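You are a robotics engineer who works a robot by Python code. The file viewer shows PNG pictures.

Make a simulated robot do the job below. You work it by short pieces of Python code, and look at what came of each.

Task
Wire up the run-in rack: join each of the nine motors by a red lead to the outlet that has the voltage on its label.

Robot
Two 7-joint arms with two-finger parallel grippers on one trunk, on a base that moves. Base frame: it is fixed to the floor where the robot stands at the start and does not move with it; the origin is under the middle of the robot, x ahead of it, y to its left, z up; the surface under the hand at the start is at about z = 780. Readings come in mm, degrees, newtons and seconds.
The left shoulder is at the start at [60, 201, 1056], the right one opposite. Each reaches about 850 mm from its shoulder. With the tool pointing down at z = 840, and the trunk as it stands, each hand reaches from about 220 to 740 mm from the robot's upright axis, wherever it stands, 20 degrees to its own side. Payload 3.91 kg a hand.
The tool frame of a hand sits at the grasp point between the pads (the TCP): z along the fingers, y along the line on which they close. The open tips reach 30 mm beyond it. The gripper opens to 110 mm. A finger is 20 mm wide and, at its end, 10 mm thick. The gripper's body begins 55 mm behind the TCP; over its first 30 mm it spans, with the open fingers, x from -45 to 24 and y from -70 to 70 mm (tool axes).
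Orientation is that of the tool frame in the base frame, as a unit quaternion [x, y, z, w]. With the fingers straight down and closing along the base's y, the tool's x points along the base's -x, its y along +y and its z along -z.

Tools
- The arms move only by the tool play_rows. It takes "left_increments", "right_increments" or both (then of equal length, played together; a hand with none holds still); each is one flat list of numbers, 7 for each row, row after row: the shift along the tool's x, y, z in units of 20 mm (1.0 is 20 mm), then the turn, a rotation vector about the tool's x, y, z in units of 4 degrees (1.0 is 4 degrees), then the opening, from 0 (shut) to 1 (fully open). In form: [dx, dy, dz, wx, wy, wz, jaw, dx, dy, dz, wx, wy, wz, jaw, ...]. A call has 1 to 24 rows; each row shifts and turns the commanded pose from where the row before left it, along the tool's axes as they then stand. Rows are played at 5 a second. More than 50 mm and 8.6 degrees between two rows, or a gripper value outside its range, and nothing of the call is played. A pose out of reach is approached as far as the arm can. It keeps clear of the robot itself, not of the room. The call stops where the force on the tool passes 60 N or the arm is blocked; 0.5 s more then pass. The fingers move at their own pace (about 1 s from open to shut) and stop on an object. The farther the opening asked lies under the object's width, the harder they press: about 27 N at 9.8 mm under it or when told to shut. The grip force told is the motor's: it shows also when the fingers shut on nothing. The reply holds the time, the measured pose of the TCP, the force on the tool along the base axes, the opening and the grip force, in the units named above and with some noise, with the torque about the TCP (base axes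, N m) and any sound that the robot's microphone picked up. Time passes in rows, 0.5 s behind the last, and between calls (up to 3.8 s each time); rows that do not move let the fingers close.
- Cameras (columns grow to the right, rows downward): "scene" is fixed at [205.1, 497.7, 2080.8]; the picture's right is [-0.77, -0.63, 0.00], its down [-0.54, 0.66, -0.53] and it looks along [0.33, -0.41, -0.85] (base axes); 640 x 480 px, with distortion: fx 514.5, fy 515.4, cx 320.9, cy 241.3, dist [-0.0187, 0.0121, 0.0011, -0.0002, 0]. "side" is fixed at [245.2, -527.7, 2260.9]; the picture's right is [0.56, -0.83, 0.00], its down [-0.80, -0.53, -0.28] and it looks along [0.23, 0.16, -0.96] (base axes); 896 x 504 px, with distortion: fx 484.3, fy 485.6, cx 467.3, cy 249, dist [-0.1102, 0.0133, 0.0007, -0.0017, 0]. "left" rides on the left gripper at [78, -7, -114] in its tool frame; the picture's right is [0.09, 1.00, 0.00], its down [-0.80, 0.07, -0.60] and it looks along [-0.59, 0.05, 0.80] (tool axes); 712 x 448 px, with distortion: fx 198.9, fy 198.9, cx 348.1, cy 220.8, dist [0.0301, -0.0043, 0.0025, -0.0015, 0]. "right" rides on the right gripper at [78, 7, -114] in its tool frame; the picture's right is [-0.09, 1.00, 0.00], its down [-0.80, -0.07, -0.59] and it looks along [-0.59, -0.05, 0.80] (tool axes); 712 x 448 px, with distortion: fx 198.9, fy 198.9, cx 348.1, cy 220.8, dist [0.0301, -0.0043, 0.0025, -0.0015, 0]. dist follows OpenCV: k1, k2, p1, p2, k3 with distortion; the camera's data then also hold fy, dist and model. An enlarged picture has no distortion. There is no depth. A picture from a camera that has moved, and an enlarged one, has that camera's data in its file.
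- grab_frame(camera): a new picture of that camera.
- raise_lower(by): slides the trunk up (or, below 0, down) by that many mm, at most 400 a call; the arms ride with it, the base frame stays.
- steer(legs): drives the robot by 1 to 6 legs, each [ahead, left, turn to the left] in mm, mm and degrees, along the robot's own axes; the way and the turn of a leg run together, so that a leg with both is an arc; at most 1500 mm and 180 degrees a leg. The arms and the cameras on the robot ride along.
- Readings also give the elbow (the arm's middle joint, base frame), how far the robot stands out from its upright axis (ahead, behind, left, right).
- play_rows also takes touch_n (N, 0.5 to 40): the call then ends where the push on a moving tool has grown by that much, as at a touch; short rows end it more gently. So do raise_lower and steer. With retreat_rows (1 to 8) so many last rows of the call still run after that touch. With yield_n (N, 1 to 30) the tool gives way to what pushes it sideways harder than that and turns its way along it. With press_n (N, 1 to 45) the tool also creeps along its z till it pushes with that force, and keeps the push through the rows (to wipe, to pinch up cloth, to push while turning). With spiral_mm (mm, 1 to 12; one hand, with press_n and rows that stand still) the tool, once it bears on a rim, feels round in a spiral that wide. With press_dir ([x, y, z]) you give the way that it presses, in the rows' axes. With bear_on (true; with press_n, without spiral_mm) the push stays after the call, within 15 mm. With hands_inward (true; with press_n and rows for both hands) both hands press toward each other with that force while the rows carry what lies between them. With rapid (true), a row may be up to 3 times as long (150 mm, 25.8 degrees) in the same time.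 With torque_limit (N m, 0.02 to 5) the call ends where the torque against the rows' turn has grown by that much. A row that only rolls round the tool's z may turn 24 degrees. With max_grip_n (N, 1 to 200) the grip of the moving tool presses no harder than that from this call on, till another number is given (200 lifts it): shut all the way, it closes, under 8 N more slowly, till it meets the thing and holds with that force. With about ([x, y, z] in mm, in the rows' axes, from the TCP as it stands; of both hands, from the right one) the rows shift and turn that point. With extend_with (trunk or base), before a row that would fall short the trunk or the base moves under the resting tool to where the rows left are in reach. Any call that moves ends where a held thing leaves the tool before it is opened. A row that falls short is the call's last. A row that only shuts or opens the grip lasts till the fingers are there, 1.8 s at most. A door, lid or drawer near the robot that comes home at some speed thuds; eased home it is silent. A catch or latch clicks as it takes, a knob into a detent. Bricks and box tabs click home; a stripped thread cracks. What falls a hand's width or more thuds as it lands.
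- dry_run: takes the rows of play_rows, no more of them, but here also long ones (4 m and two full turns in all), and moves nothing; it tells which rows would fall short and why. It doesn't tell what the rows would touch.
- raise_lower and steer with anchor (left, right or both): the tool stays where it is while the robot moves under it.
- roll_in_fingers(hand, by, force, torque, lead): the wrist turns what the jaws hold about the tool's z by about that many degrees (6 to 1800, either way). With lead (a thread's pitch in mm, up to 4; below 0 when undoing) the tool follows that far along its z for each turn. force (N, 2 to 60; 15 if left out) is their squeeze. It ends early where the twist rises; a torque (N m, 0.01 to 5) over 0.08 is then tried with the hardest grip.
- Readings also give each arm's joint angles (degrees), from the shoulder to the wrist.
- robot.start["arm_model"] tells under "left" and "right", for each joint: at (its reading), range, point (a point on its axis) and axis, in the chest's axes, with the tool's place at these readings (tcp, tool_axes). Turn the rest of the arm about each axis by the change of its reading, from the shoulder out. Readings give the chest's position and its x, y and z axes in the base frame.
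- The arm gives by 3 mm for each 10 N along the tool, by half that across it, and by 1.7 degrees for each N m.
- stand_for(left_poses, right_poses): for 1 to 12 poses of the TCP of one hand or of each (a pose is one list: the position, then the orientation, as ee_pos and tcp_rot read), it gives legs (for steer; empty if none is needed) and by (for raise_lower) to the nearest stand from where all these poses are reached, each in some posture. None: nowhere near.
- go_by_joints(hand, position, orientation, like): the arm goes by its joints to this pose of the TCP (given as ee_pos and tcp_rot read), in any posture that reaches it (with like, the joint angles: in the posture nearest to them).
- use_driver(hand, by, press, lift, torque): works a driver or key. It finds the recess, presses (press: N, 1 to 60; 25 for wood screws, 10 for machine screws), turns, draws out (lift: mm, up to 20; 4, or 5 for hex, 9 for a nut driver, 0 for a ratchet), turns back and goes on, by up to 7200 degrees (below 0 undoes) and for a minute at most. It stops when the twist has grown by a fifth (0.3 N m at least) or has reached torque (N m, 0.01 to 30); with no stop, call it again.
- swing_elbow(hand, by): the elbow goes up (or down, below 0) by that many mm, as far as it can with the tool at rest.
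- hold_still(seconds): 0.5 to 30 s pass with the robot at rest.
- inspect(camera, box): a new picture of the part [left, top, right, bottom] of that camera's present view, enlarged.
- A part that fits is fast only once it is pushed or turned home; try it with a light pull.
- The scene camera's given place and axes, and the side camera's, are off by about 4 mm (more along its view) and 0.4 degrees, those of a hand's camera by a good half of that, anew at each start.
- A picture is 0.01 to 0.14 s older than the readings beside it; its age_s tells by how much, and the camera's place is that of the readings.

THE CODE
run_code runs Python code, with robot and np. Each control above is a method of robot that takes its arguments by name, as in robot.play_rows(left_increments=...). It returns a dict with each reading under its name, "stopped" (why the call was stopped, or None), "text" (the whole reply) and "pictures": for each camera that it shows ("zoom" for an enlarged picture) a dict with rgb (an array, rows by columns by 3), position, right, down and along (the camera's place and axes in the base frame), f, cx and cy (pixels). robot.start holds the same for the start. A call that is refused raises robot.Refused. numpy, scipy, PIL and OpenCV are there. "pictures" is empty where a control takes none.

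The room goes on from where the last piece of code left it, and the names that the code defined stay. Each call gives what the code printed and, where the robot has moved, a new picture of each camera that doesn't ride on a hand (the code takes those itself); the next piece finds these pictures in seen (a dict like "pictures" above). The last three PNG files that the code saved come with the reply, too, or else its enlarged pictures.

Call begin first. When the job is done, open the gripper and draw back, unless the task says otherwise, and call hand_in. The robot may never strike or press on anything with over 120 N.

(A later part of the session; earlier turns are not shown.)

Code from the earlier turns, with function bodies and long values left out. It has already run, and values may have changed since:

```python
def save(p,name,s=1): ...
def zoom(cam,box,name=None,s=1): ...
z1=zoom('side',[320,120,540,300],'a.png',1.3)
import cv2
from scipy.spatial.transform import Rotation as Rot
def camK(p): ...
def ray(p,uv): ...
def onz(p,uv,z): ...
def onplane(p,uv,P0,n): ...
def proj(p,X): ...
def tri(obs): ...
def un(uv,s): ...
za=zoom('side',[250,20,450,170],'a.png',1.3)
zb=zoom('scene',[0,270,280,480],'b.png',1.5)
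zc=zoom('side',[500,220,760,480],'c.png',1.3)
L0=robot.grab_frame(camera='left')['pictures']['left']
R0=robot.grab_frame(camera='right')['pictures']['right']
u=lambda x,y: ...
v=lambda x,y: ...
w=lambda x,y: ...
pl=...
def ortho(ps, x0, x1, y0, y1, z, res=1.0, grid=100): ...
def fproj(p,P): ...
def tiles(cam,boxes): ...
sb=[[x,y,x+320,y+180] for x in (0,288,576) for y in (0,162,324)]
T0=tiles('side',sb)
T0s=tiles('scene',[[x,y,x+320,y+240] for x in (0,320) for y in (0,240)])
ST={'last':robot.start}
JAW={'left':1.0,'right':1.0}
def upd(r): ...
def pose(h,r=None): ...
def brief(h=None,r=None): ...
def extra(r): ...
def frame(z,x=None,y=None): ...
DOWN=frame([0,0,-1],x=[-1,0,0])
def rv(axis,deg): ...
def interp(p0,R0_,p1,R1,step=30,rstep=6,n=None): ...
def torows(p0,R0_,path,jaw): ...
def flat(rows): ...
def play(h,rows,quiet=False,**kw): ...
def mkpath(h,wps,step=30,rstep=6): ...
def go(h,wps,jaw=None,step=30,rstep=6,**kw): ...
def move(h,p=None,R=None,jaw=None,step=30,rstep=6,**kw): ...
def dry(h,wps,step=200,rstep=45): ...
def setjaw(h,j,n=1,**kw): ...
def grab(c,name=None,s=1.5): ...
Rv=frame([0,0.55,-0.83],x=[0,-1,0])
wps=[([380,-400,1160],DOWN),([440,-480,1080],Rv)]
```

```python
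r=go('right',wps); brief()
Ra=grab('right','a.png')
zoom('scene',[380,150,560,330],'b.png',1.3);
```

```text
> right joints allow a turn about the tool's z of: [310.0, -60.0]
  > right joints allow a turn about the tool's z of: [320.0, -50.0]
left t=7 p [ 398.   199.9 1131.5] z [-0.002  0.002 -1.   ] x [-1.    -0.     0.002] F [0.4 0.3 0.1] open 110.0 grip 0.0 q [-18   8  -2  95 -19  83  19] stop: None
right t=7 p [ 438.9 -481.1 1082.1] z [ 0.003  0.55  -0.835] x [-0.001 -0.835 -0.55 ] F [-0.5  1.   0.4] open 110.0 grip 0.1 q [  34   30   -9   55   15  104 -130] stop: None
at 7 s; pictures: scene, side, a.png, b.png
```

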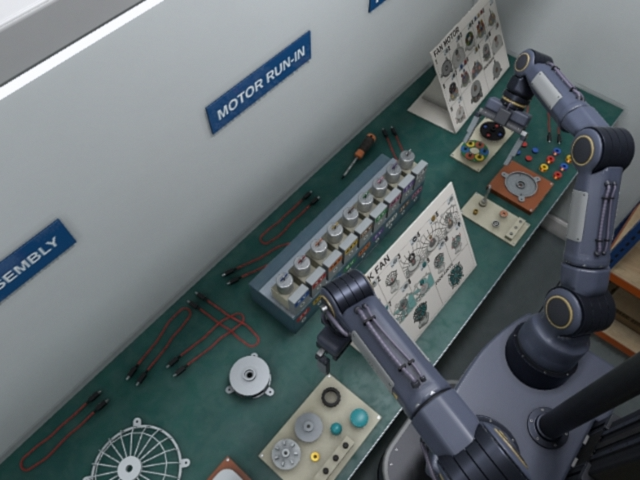

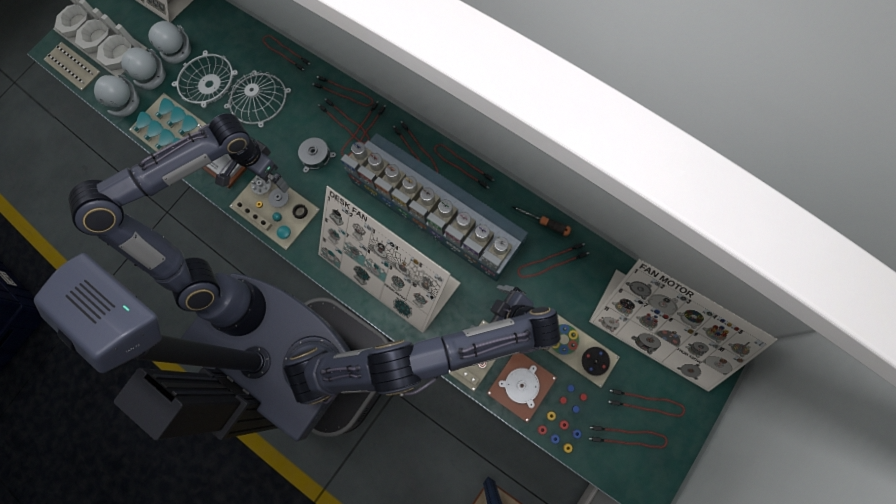

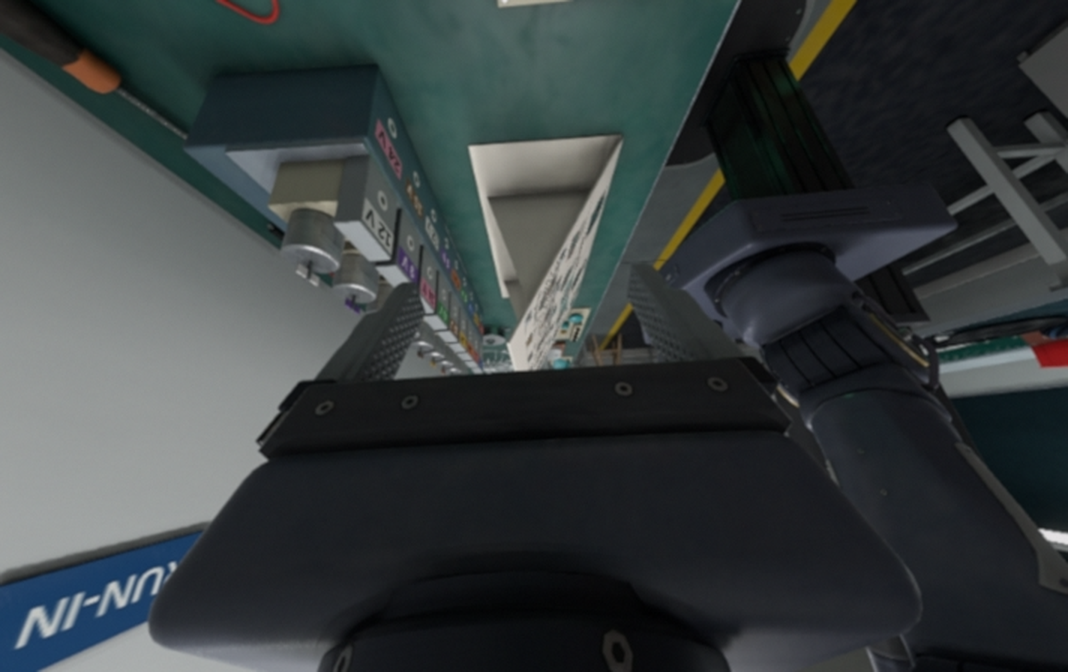

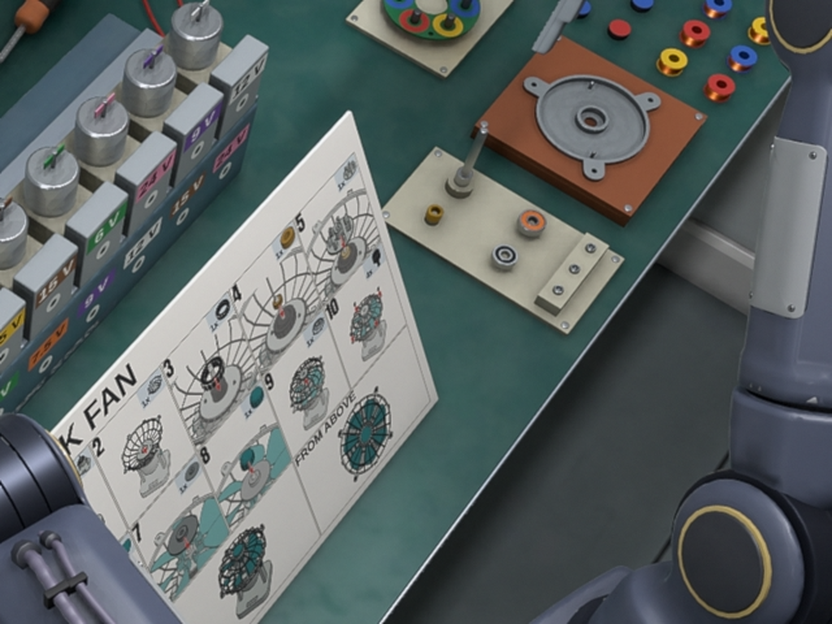

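```python
zs=zoom('right',[280,70,440,260],'a.png',1.5)
r=go('right',[([350,-480,1150],frame([0,0,-1],x=[0,-1,0])),([250,-480,1200],frame([-0.3,-0.5,-0.8],x=[-1,0,0]))]); brief('right')
Rb=grab('right','b.png')
zoom('scene',[540,230,640,400],'c.png',1);
```

```text
> right joints allow a turn about the tool's z of: [180.0, -160.0]
right t=12 p [ 249.6 -480.2 1200. ] z [-0.304 -0.505 -0.808] x [-0.953  0.155  0.262] F [0.8 0.1 0.2] open 110.0 grip 0.1 q [ 20  -9   5  96 -53  98 -12] stop: None
at 12 s; pictures: scene, side, a.png, b.png, c.png
```

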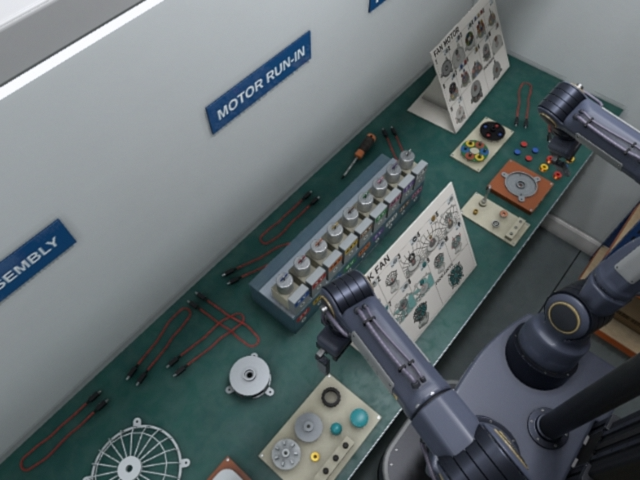

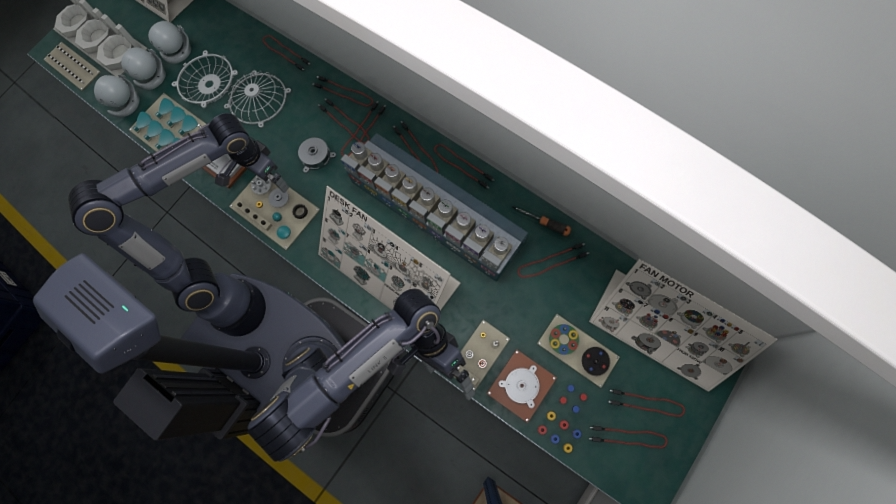

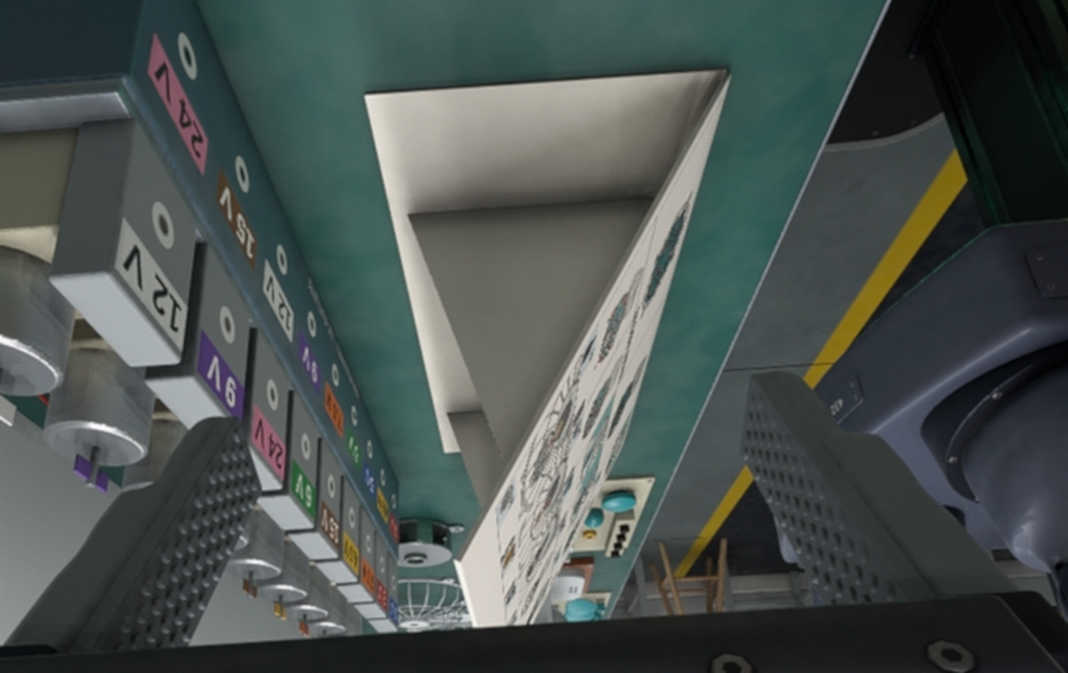

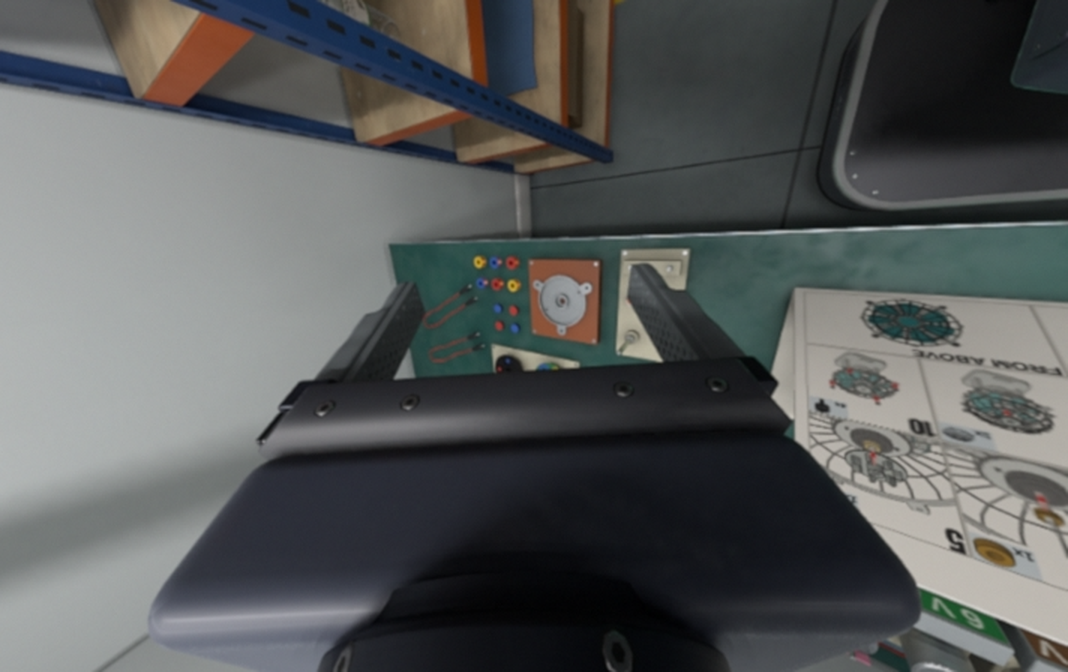

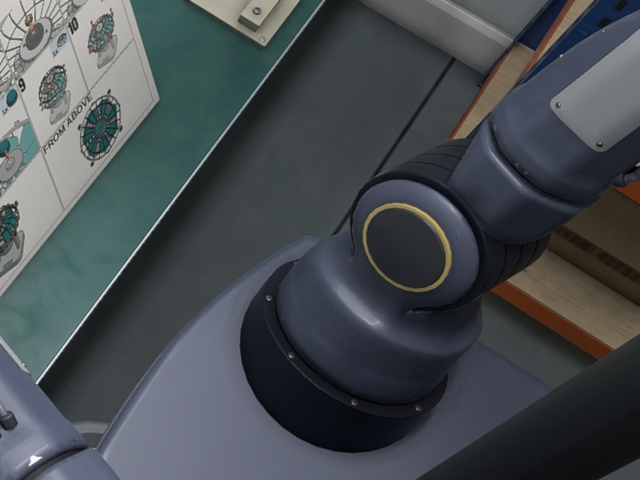

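```python
print('shelf post foot',onz(Rb,u(612,158),0),'shelf corner',onz(Rb,u(516,170),100))
print('bench corner',onz(Rb,u(390,245),790))
S1=seen
print('TR',tri([(R0,u(289,365)),(Rb,u(0,0))])[0] if 0 else '', 'TL',onz(z1,v(208,242),1050),'TR',onz(z1,v(658,562),1050))
a=np.radians(-2.0); sex=np.array([np.cos(a),np.sin(a),0]); sey=np.array([-np.sin(a),np.cos(a),0]); EZ=np.array([0,0,1.])
sup=0.5*sex+0.866*EZ
Rs=frame(-sup,x=sey)
top=np.array([467,-121,1050.])
wps=[([380,-300,1200],DOWN),(top+sup*70,Rs)]
print(dry('right',wps+[(top-sup*10,Rs)]))
```

```text
shelf post foot [ -26.8 -823.3    0. ] shelf corner [  -37.2 -1208.5   100. ]
bench corner [  221.5 -1184.9   790. ]
TR  TL [ 474.4   88.8 1050. ] TR [ 459.  -331.5 1050. ]
right hand would fall short: row 5 (row 5: joint 6 at its end (1 is at the shoulder); short by 19.0 mm and 8.0 degrees; another posture of the arm reaches the last pose; with extend_with the robot looks for a place from which the rows are in reach)
at 12 s; pictures: scene, side
```

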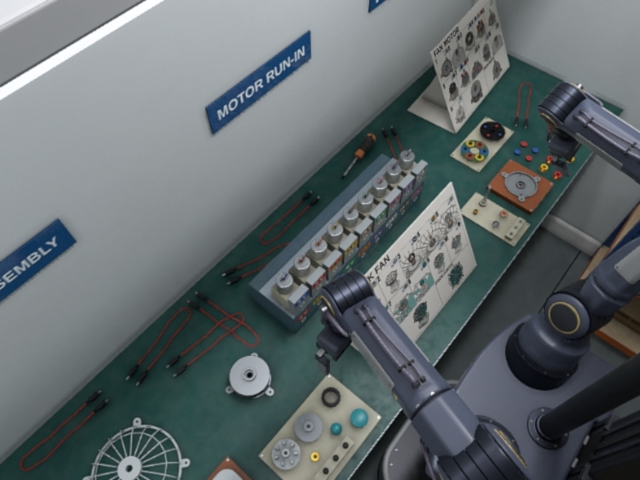

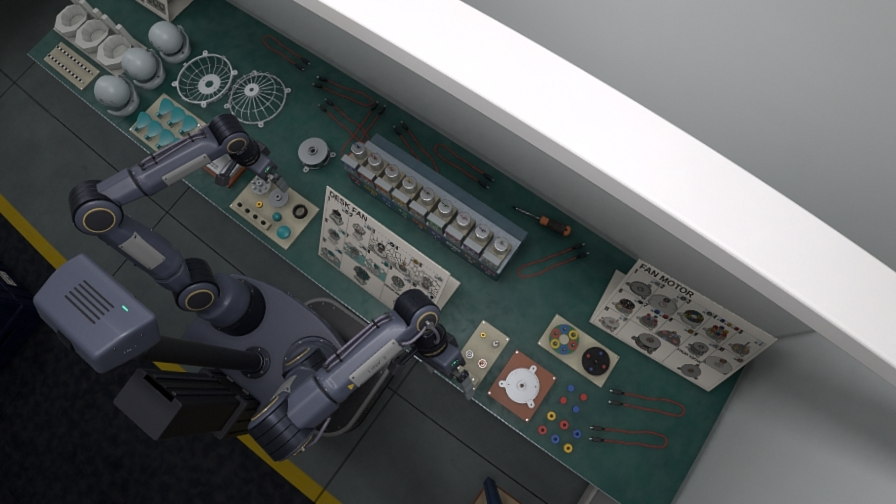

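```python
if 'every row is in reach' in dry('right',wps):
    r=go('right',wps,jaw=0.45); brief('right')
    Rc=grab('right','a.png')
    zs=zoom('right',[240,60,460,260],'b.png',1.5)
```

```text
at 12 s; pictures: scene, side
```

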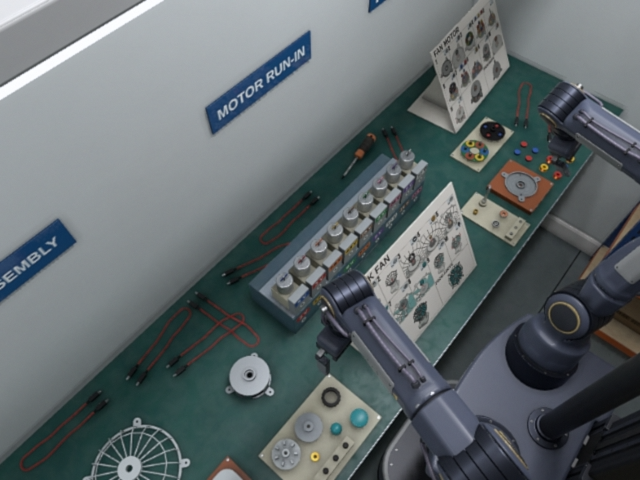

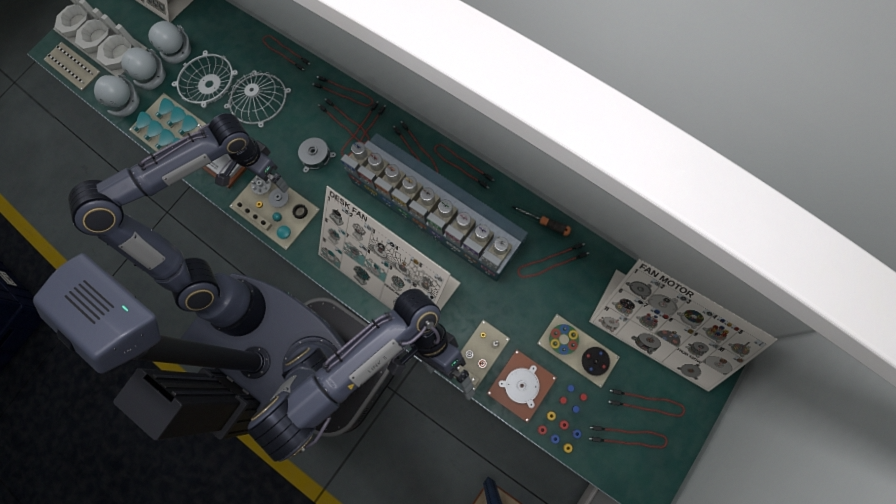

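```python
from scipy.optimize import least_squares
AM=robot.start['arm_model']
def chest(r=None):
    r=r or ST['last']; C=np.array(r['chest axes'],float).T
    U,S,Vt=np.linalg.svd(C); return np.array(r['chest position'],float),U@Vt
def fk(h,q,ch=None,pts=False):
    m=AM[h]; R=np.eye(3); t=np.zeros(3); P=[]
    for i in range(7):
        a=np.array(m['axis'][i]);a=a/np.linalg.norm(a);p=np.array(m['point'][i])
        P.append(R@p+t)
        th=np.radians(q[i]-m['at'][i]); K=np.array([[0,-a[2],a[1]],[a[2],0,-a[0]],[-a[1],a[0],0]])
        Ri=np.eye(3)+np.sin(th)*K+(1-np.cos(th))*K@K
        t=t+R@(p-Ri@p); R=R@Ri
    c,C=ch or chest()
    p=C@(R@np.array(m['tcp'])+t)+c; Rt=C@R@np.array(m['tool_axes']).T
    if pts: return p,Rt,[C@x+c for x in P]
    return p,Rt
def ik(h,p,R,q0=None,ch=None,wc=0.02,wm=0.0):
    rg=np.array(AM[h]['range']); q0=np.array(ST['last'][h+'_joint angles'] if q0 is None else q0,float)
    q0=np.clip(q0,rg[:,0]+1,rg[:,1]-1); ch=ch or chest()
    mid=rg.mean(1); hw=(rg[:,1]-rg[:,0])/2
    def f(q):
        pp,RR=fk(h,q,ch)
        return np.r_[pp-p,np.degrees(Rot.from_matrix(R.T@RR).as_rotvec())*3,wc*(q-q0)*0.2,wm*((q-mid)/hw)**5]
    s=least_squares(f,q0,bounds=(rg[:,0],rg[:,1]),max_nfev=60)
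    e=f(s.x); return s.x,np.linalg.norm(e[:6]),np.min(np.minimum(s.x-rg[:,0],rg[:,1]-s.x))
for h in ('left','right'):
    p,R=fk(h,ST['last'][h+'_joint angles']); print(p,pose(h)[0],np.degrees(Rot.from_matrix(R.T@pose(h)[1]).magnitude()))
c,C=chest(); print(c)
for dz in (0,90):
  for dx in (0,-80):
    for lean in (0,20,40):
        Rr=rv(np.cross(sup,sey),-lean)@Rs
        q,e,m=ik('right',top-sup*10,Rr,q0=[-20,10,10,90,-18,90,120],ch=(c+[dx,0,dz],C),wm=1)
        print(dz,dx,lean,np.round(Rr[:,2],2).tolist(),q,round(e,1),round(m), fk('right',q,(c+[dx,0,dz],C),True)[2][3])
```

```text
[ 395.5  199.4 1131.8] [ 397.9  200.5 1131.4] 0.20433757591853477
[ 246.9 -480.3 1200. ] [ 249.6 -480.2 1200. ] 0.177275907017665
[  -0.1   -0.5 1055.5]
0 0 0 [-0.5, 0.02, -0.87] [-20.1  44.  -10.4  68.6  -3.6 101.2 108.2] 0.0 14 [ 279.  -209.9 1311.7]
0 0 20 [-0.46, 0.36, -0.81] [ -2.7  39.3   7.   73.8   3.   93.6 111. ] 0.0 21 [ 272.5 -282.5 1304.7]
0 0 40 [-0.36, 0.66, -0.66] [ 11.6  37.   16.5  80.8  14.4  84.7 106.8] 0.0 30 [ 257.7 -333.  1295.3]
0 -80 0 [-0.5, 0.02, -0.87] [-16.3  59.8 -12.1  38.8  -2.3 114.7 104.2] 0.0 0 [ 258.9 -183.2 1243.4]
0 -80 20 [-0.46, 0.36, -0.81] [ -2.6  54.3   8.4  46.6   0.6 105.9 111.5] 0.0 9 [ 252.6 -258.  1245.4]
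0 -80 40 [-0.36, 0.66, -0.66] [ 10.9  51.2  22.   56.4   8.3  94.4 112.8] 0.0 21 [ 237.  -321.6 1237.8]
90 0 0 [-0.5, 0.02, -0.87] [-14.8  49.9  -6.6  74.7  -6.4  88.7 108.5] 0.0 26 [ 308.5 -214.7 1372.8]
90 0 20 [-0.46, 0.36, -0.81] [ -0.1  46.    5.1  79.2   1.7  81.9 106.3] 0.0 33 [ 301.6 -282.1 1366.5]
90 0 40 [-0.36, 0.66, -0.66] [13.4 44.8 13.6 84.5 13.1 75.  99.4] 0.0 40 [ 290.3 -336.3 1351.9]
90 -80 0 [-0.5, 0.02, -0.87] [-13.1  63.6  -9.4  47.3  -4.6 102.  104.2] 0.0 13 [ 273.3 -189.2 1310.6]
90 -80 20 [-0.46, 0.36, -0.81] [ -0.   59.    6.5  53.4  -0.2  94.6 107.1] 0.0 20 [ 268.3 -261.6 1309.1]
90 -80 40 [-0.36, 0.66, -0.66] [ 12.3  57.1  17.2  60.8   8.6  85.9 105.1] 0.0 29 [ 255.7 -321.9 1297.5]
at 12 s; pictures: none, as the robot has not moved
```

```python
r=upd(robot.raise_lower(by=70)); print(extra(r))
wps=[([380,-300,1220],DOWN),(top+sup*70,Rs)]
t=dry('right',wps+[(top-sup*10,Rs)]); print(t)
if 'every row is in reach' in t:
    r=go('right',wps,jaw=0.45); brief('right')
    Rc=grab('right','a.png')
    zs=zoom('right',[240,60,460,260],'b.png',1.5)
```

```text
every row is in reach
  > right joints allow a turn about the tool's z of: [70.0, -300.0]
right t=19 p [ 503.4 -121.7 1111.5] z [-0.499  0.011 -0.867] x [ 0.036  0.999 -0.008] F [ 0.1 -0.4 -0.4] open 50.0 grip 0.0 q [-13  50   1  56 -11 107 111] stop: None
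at 19 s; pictures: scene, side, a.png, b.png
```

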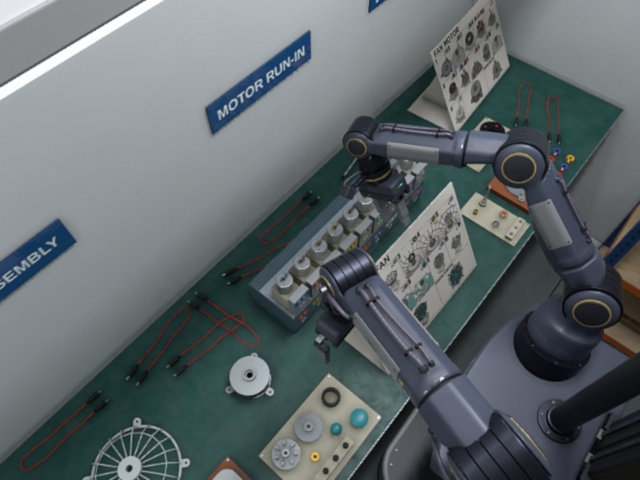

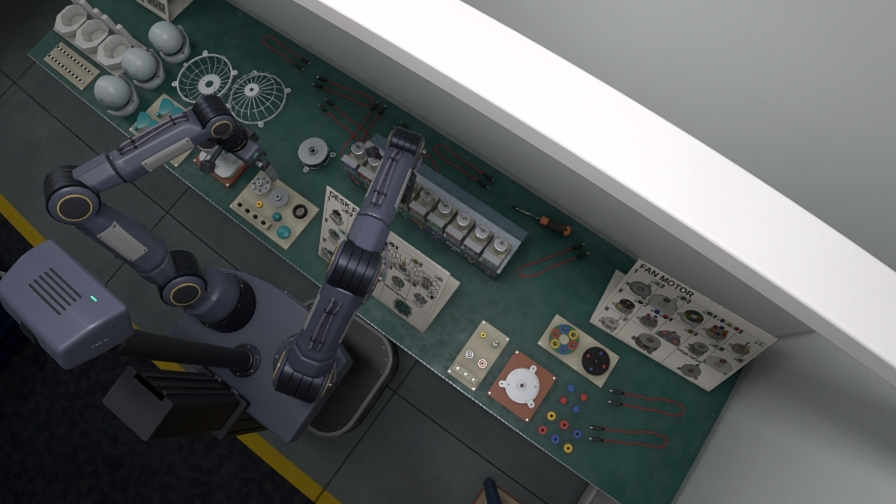

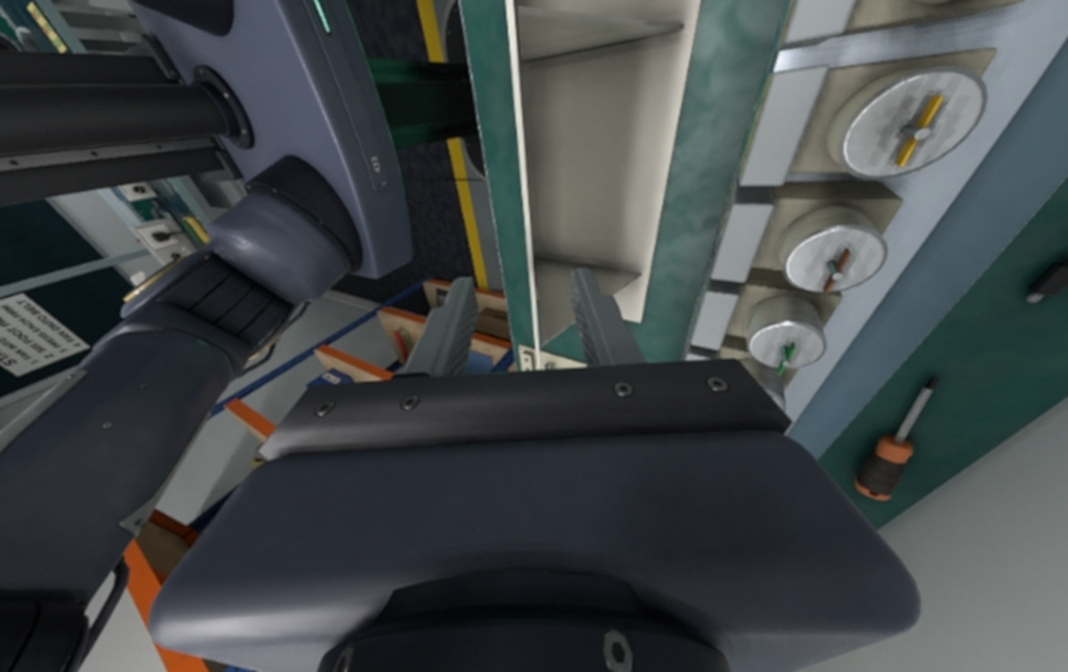

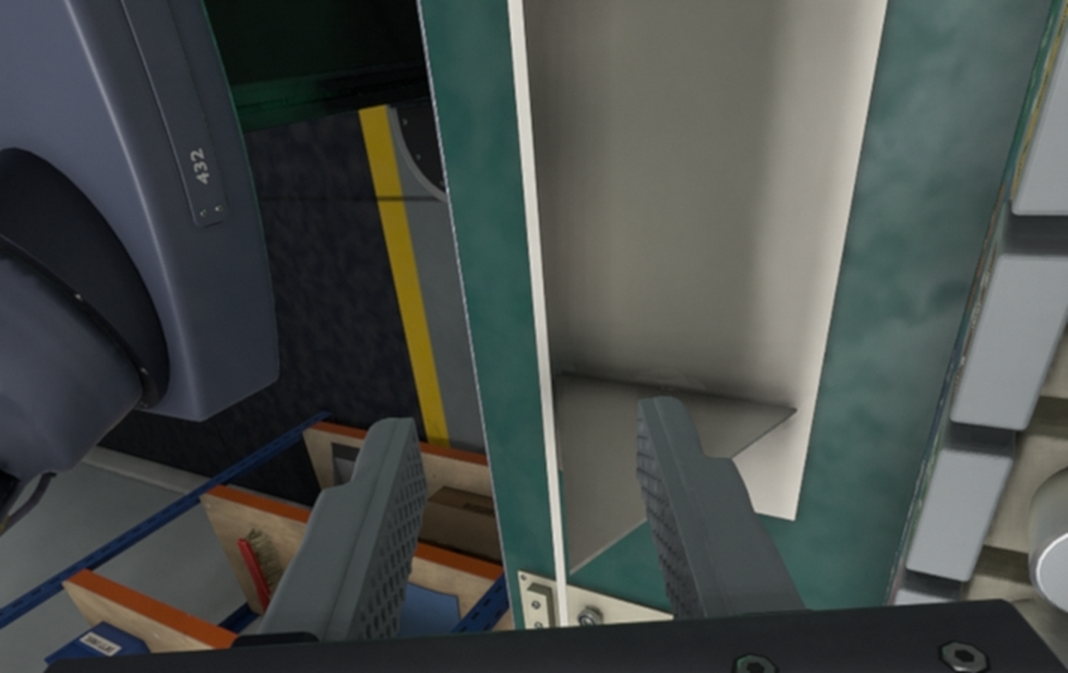

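```python
p,R=pose('right')
E=[onplane(zs,u(*uv),top,sup) for uv in [(516,10),(538,300),(561,600)]]
for e in E: print(e,R.T@(e-p))
nrm=np.cross(sey,sup); 
off=np.mean([(e-top)@nrm for e in E[:2]]); print(off)
top2=top+nrm*off
r=move('right',top2+sup*35,Rs,touch_n=4,step=12); brief('right')
r=move('right',top2-sup*12,Rs,touch_n=4,step=12); brief('right')
Rd=grab('right','a.png')
```

```text
[ 474.8  -39.2 1047.2] [82.   4.4 70.9]
[ 472.4 -101.1 1047.3] [20.   4.4 71.3]
[ 468.2 -209.9 1047.5] [-88.9   4.5  72.1]
5.5208038916433955
  > right joints allow a turn about the tool's z of: [100.0, -310.0]
right t=21 p [ 489.4 -122.4 1078.8] z [-0.498  0.025 -0.867] x [0.04  0.999 0.006] F [ 0.8 -0.1 -0.2] open 50.0 grip 0.0 q [-10  49   4  65 -12 100 112] stop: None
  > right joints allow a turn about the tool's z of: [110.0, -310.0]
right t=23 p [ 465.  -119.6 1036.2] z [-0.498  0.025 -0.867] x [0.04  0.999 0.006] F [0.  0.  0.5] open 50.0 grip 0.1 q [-10  48   3  74 -12  91 113] stop: None
at 23 s; pictures: scene, side, a.png
```

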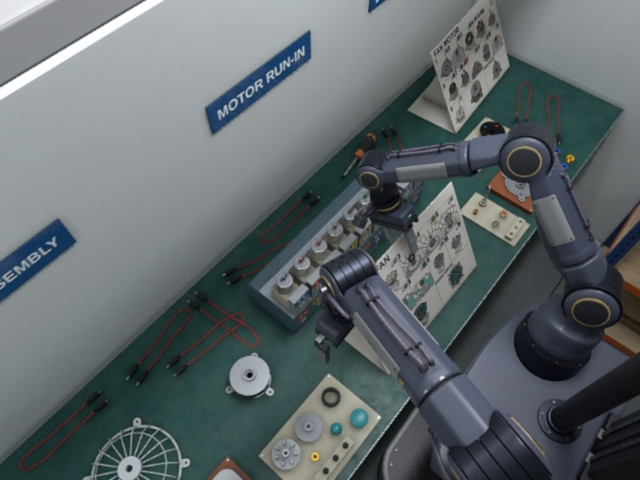

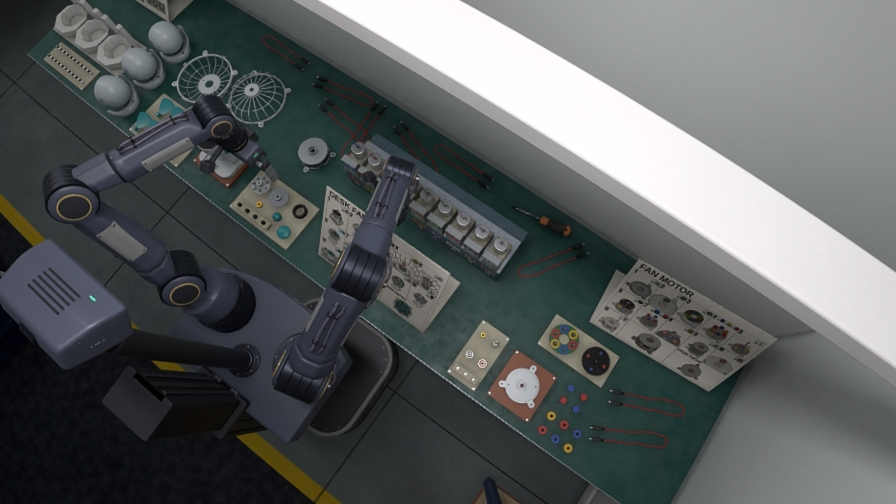

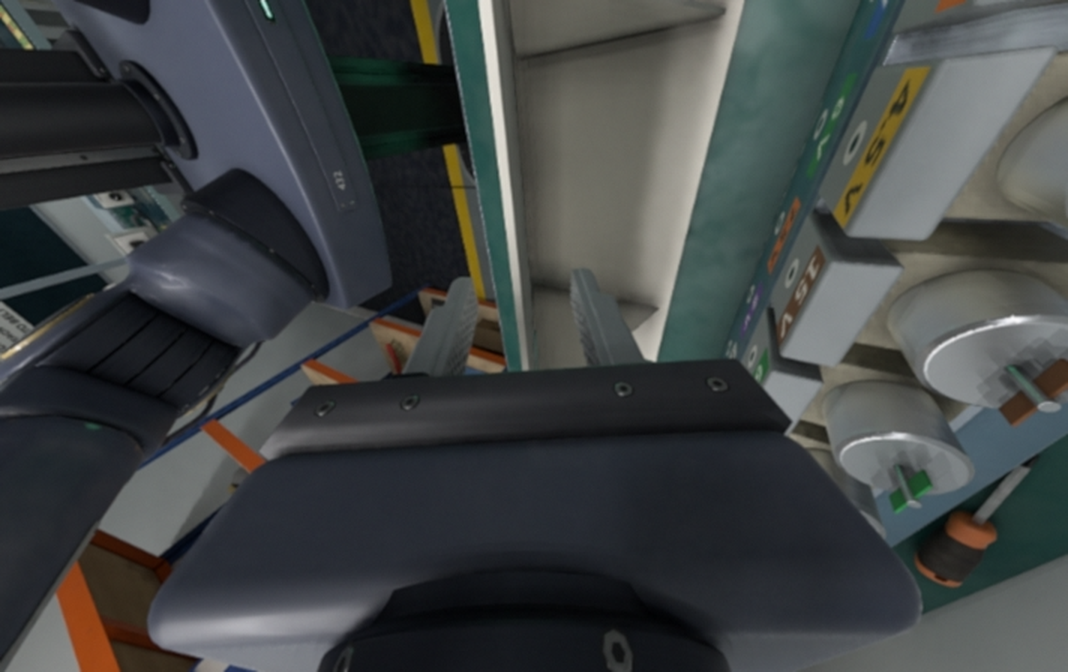

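```python
def extra(r):
    keep=[l for l in r['text'].split('\n') if not any(l.startswith(k) for k in ('time:','left_','right_','trunk travel','robot x','stands out','chest ','right joints allow','left joints allow'))]
    return ' | '.join(k for k in keep if k.strip())
def go(h,wps,jaw=None,step=30,rstep=6,settle=1,**kw):
    p0,R0_,path=mkpath(h,wps,step,rstep)
    path=path+[path[-1]]*settle
    return play(h,torows(p0,R0_,path,JAW[h] if jaw is None else jaw),**kw)
r=setjaw('right',0.12); brief('right')
r=setjaw('right',0.0,max_grip_n=30); brief('right')
p,R=pose('right'); SIGN0=(p.copy(),R.copy())
r=move('right',p+[0,0,12],R,step=1.5,touch_n=12); brief('right')
Rd=grab('right','a.png')
```

```text
right t=24 p [ 465.4 -119.7 1036.5] z [-0.497  0.017 -0.867] x [0.025 1.    0.005] F [-0.2  0.2 -0.3] open 12.8 grip 0.1 q [-10  48   3  74 -12  91 113] stop: None
right t=25 p [ 464.9 -119.3 1036.1] z [-0.499  0.018 -0.867] x [0.033 0.999 0.002] F [-0.8  0.3 -0.9] open 3.0 grip 26.3 q [-10  48   3  74 -12  91 113] stop: None
right t=27 p [ 466.7 -121.3 1049.3] z [-0.497  0.015 -0.867] x [0.03  1.    0.001] F [ 0.3  0.5 -3.6] open 3.0 grip 27.0 q [-10  48   3  73 -12  93 113] stop: None
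at 27 s; pictures: scene, side, a.png
```

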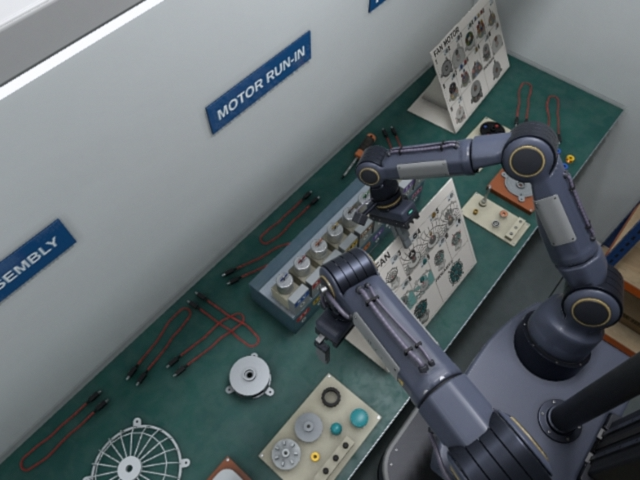

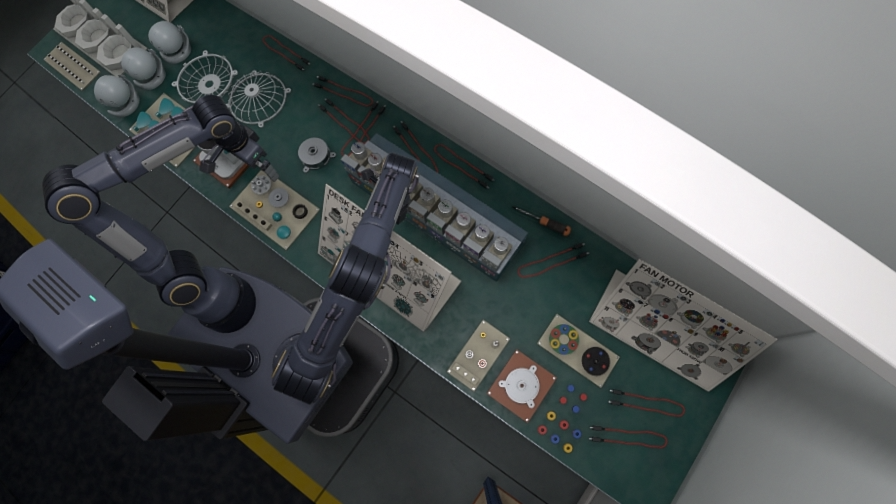

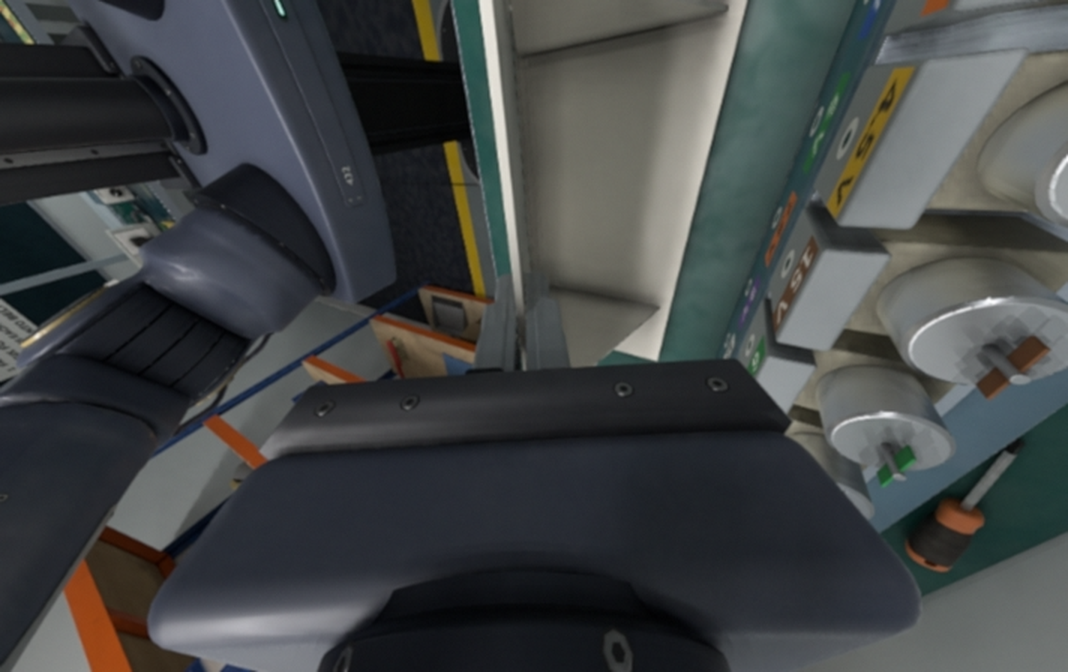

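```python
p0,R0s=SIGN0
r=move('right',p0+[0,0,-1],R0s,step=2,touch_n=4); brief('right')
r=setjaw('right',0.4); brief('right')
p,R=pose('right')
r=go('right',[(p+sup*70,R),([450,-250,1200],frame([0,0,-1],x=[-0.7,0.7,0])),([380,-400,1150],DOWN)]); brief('right')
r=upd(robot.raise_lower(by=-60)); brief()
print(r['robot x, y, heading'],r['stands out'],r['chest position'])
```

```text
> stopped in row 9 (right hand): the force on the tool changed by as much as was asked; the commanded pose now lies on the row's line, as far along as the tool got
right t=29 p [ 465.8 -121.3 1037.1] z [-0.5    0.016 -0.866] x [0.03  1.    0.001] F [-0.1  1.1 -1.5] open 3.0 grip 26.9 q [-10  48   3  74 -12  91 113] stop: stopped in row 9 (right hand): the force on the tool changed by as much as was asked; the commanded pose now lies on the row's line, as far along as the tool got
right t=30 p [ 465.4 -121.  1037.1] z [-0.5    0.016 -0.866] x [0.03  1.    0.001] F [0.7 0.2 0.1] open 43.7 grip 0.1 q [-10  48   3  74 -12  91 113] stop: None
right t=36 p [ 380.8 -398.6 1150.3] z [ 0.008  0.    -1.   ] x [-1.    -0.002 -0.008] F [0.1 0.4 0.1] open 43.7 grip 0.1 q [ 20   5   1  95 -20  74 -14] stop: None
left t=37 p [ 397.8  199.3 1141.4] z [ 0.     0.002 -1.   ] x [-1.  0.  0.] F [-0.4 -1.1  0.1] open 110.0 grip 0.0 q [-17   8  -1  95 -19  83  20] stop: None
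right t=37 p [ 378.6 -400.8 1090.9] z [ 0.006  0.    -1.   ] x [-1.     0.    -0.006] F [-0.2  0.5  0. ] open 43.7 grip 0.2 q [ 23   5   5  95 -20  74 -14] stop: None
[0.8, -1.1, -0.4] [446.0, 287.0, 373.0, 456.0] [1.9, 0.1, 1066.4]
at 37 s; pictures: scene, side
```

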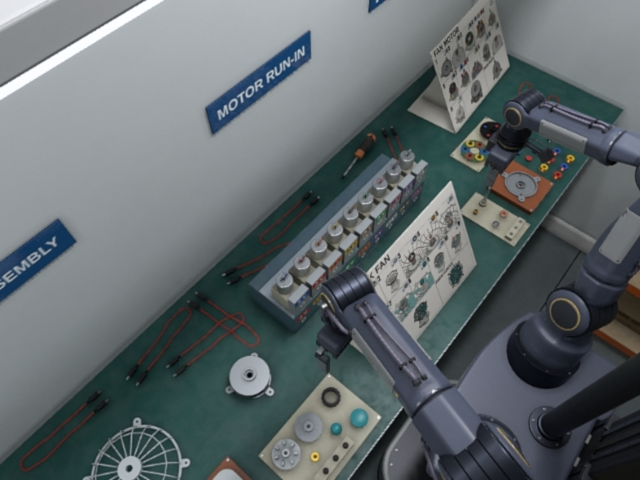

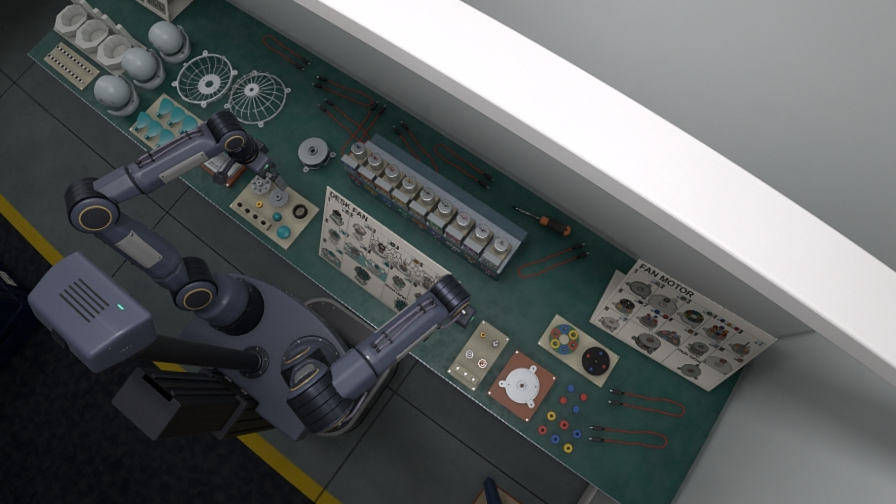

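```python
CAL=[]
r=move('right',[510,-510,1000],DOWN,jaw=0.0); CAL.append(grab('right'))
r=move('right',[505,-510,860],DOWN); brief('right'); CAL.append(grab('right','a.png'))
r=move('right',[505,-510,832],DOWN,touch_n=3,step=5); brief('right')
if not r['stopped']:
    r=move('right',[505,-510,805],DOWN,touch_n=3,step=1); brief('right')
r=upd(robot.hold_still(seconds=1)); brief('right')
Rt=grab('right','b.png')
zoom('right',[300,150,400,260],'c.png',1.3);
```

```text
right t=40 p [ 507.2 -510.5  861.8] z [ 0.002 -0.002 -1.   ] x [-1.    -0.    -0.002] F [-0.7  0.7 -0.6] open 0.3 grip 18.6 q [ 33  46   0  68 -20  56 -23] stop: None
right t=42 p [ 504.8 -509.   830.8] z [ 0.002 -0.002 -1.   ] x [-1.    -0.    -0.002] F [-0.3  0.7  0.7] open 0.3 grip 18.0 q [ 34  49  -1  68 -20  53 -23] stop: None
  > stopped in row 24 (right hand): the force on the tool changed by as much as was asked; the commanded pose now lies on the row's line, as far along as the tool got
right t=47 p [ 503.4 -507.5  808.9] z [ 0.    -0.002 -1.   ] x [-1.  0. -0.] F [ 0.  -0.1  0.1] open 0.3 grip 18.9 q [ 34  51  -1  68 -21  50 -23] stop: stopped in row 24 (right hand): the force on the tool changed by as much as was asked; the commanded pose now lies on the row's line, as far along as the tool got
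right t=48 p [ 503.2 -508.4  810.4] z [ 0.002 -0.002 -1.   ] x [-1.    -0.    -0.002] F [ 0.2  0.1 -0.1] open 0.3 grip 18.1 q [ 34  52  -1  68 -21  51 -23] stop: None
at 48 s; pictures: scene, side, a.png, b.png, c.png
```

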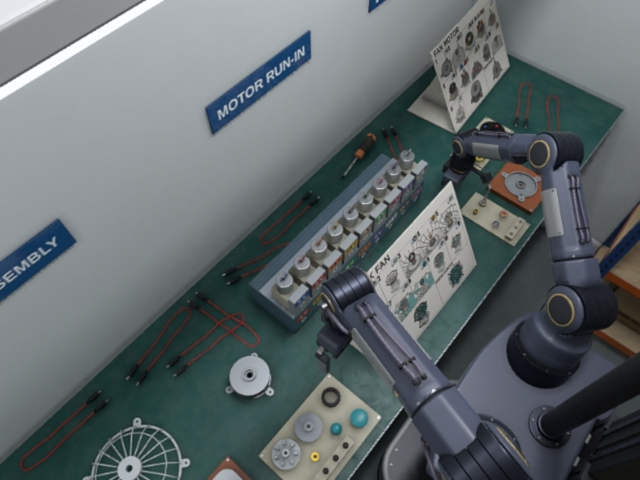

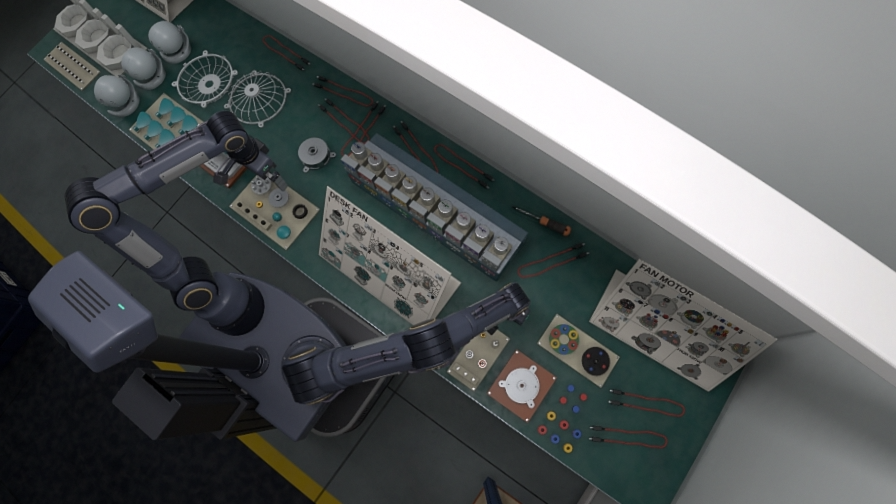

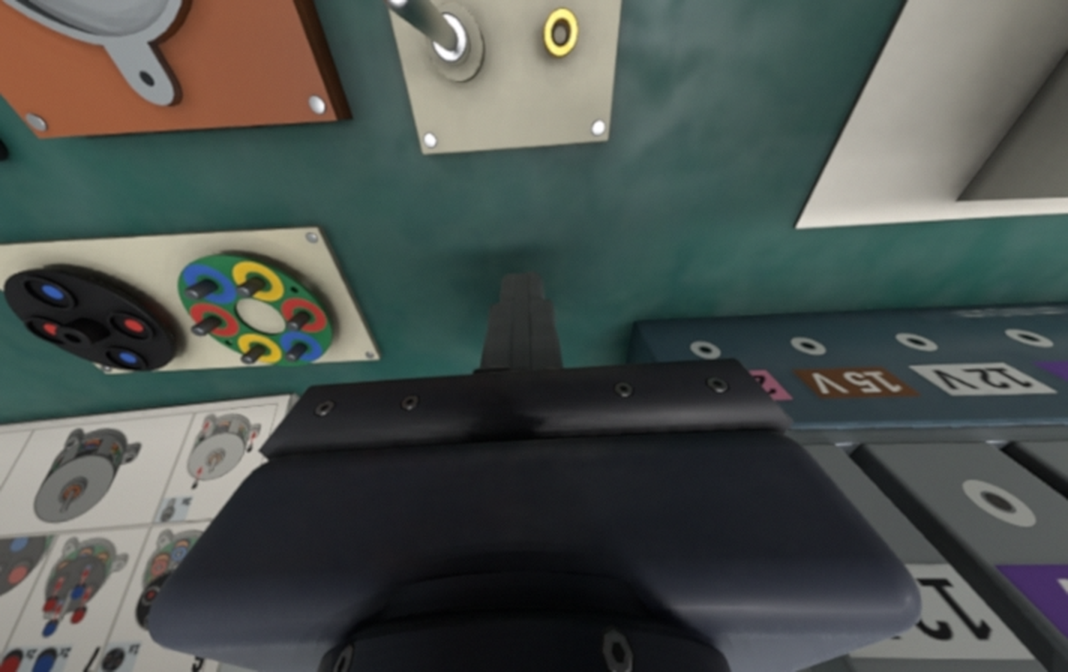

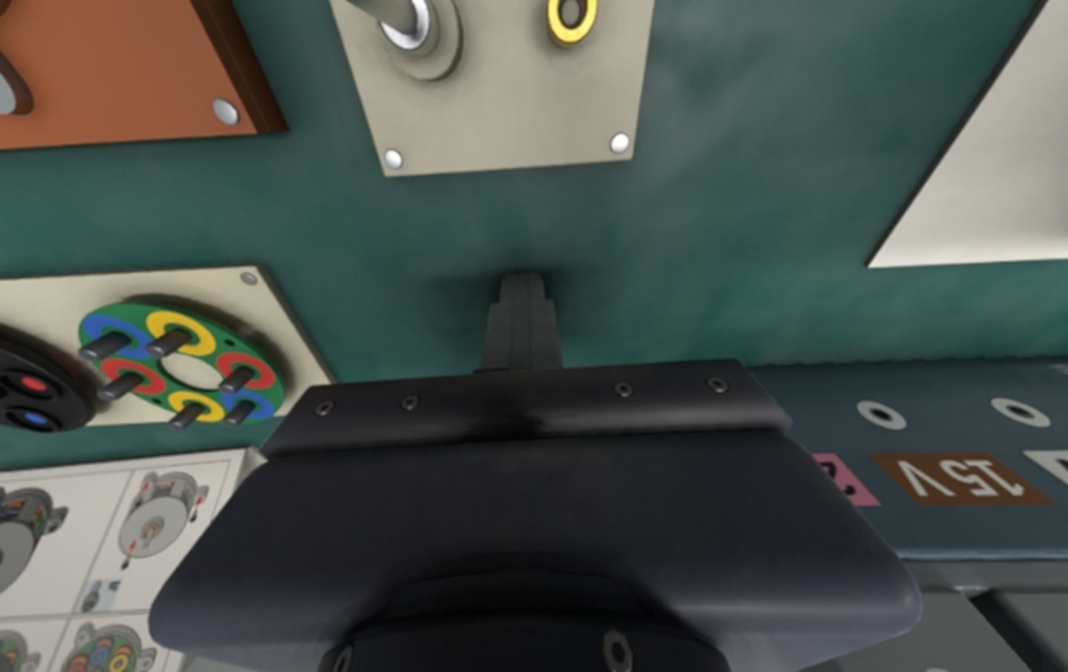

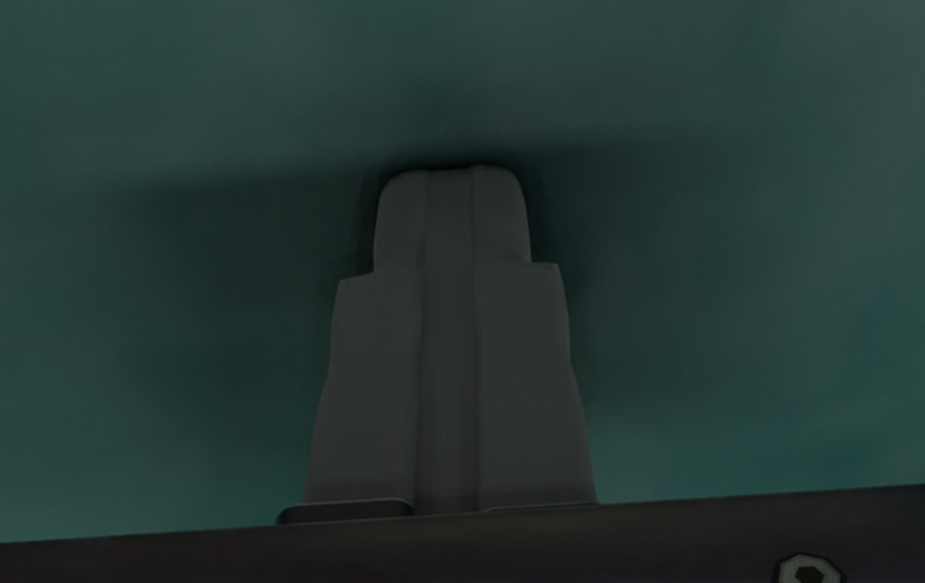

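```python
ZB=780.0
for i in range(4):
    r=upd(robot.hold_still(seconds=0.5)); print(r['right_ee_pos'],r['right_tcp_rot'],r['left_ee_pos'])
r=go('right',[([505,-510,900],DOWN),([430,-450,1130],DOWN)],jaw=0.4)
r=upd(robot.steer(legs=[[0,-270,0]])); print(extra(r)); brief(); print(r['robot x, y, heading'],r['stands out'],r['right_elbow'])
Rg=grab('right','a.png')
```

```text
[503.3, -508.4, 810.4] [0.0, 1.0, -0.001, 0.001] [396.8, 198.9, 1141.3]
[503.3, -508.5, 810.4] [0.0, 1.0, -0.001, 0.001] [396.8, 198.8, 1141.3]
[503.3, -508.5, 810.4] [0.0, 1.0, -0.001, 0.001] [396.8, 198.8, 1141.3]
[503.3, -508.5, 810.4] [0.0, 1.0, -0.001, 0.001] [396.8, 198.8, 1141.3]

left t=56 p [ 398.1  -75.4 1141.1] z [ 0.  0. -1.] x [-1.     0.004  0.   ] F [ 1.3 -0.6 -0.4] open 110.0 grip 0.1 q [-17   8  -1  96 -19  83  20] stop: None
right t=56 p [ 431.9 -722.5 1127.7] z [-0.01  0.   -1.  ] x [-1.     0.002  0.01 ] F [-0.5 -0.2  0.4] open 44.4 grip 0.1 q [ 21  15   1  73 -19  85 -20] stop: None
[-3.8, -272.7, -0.2] [483.0, 287.0, 373.0, 505.0] [139.3, -617.5, 1362.2]
at 56 s; pictures: scene, side, a.png
```

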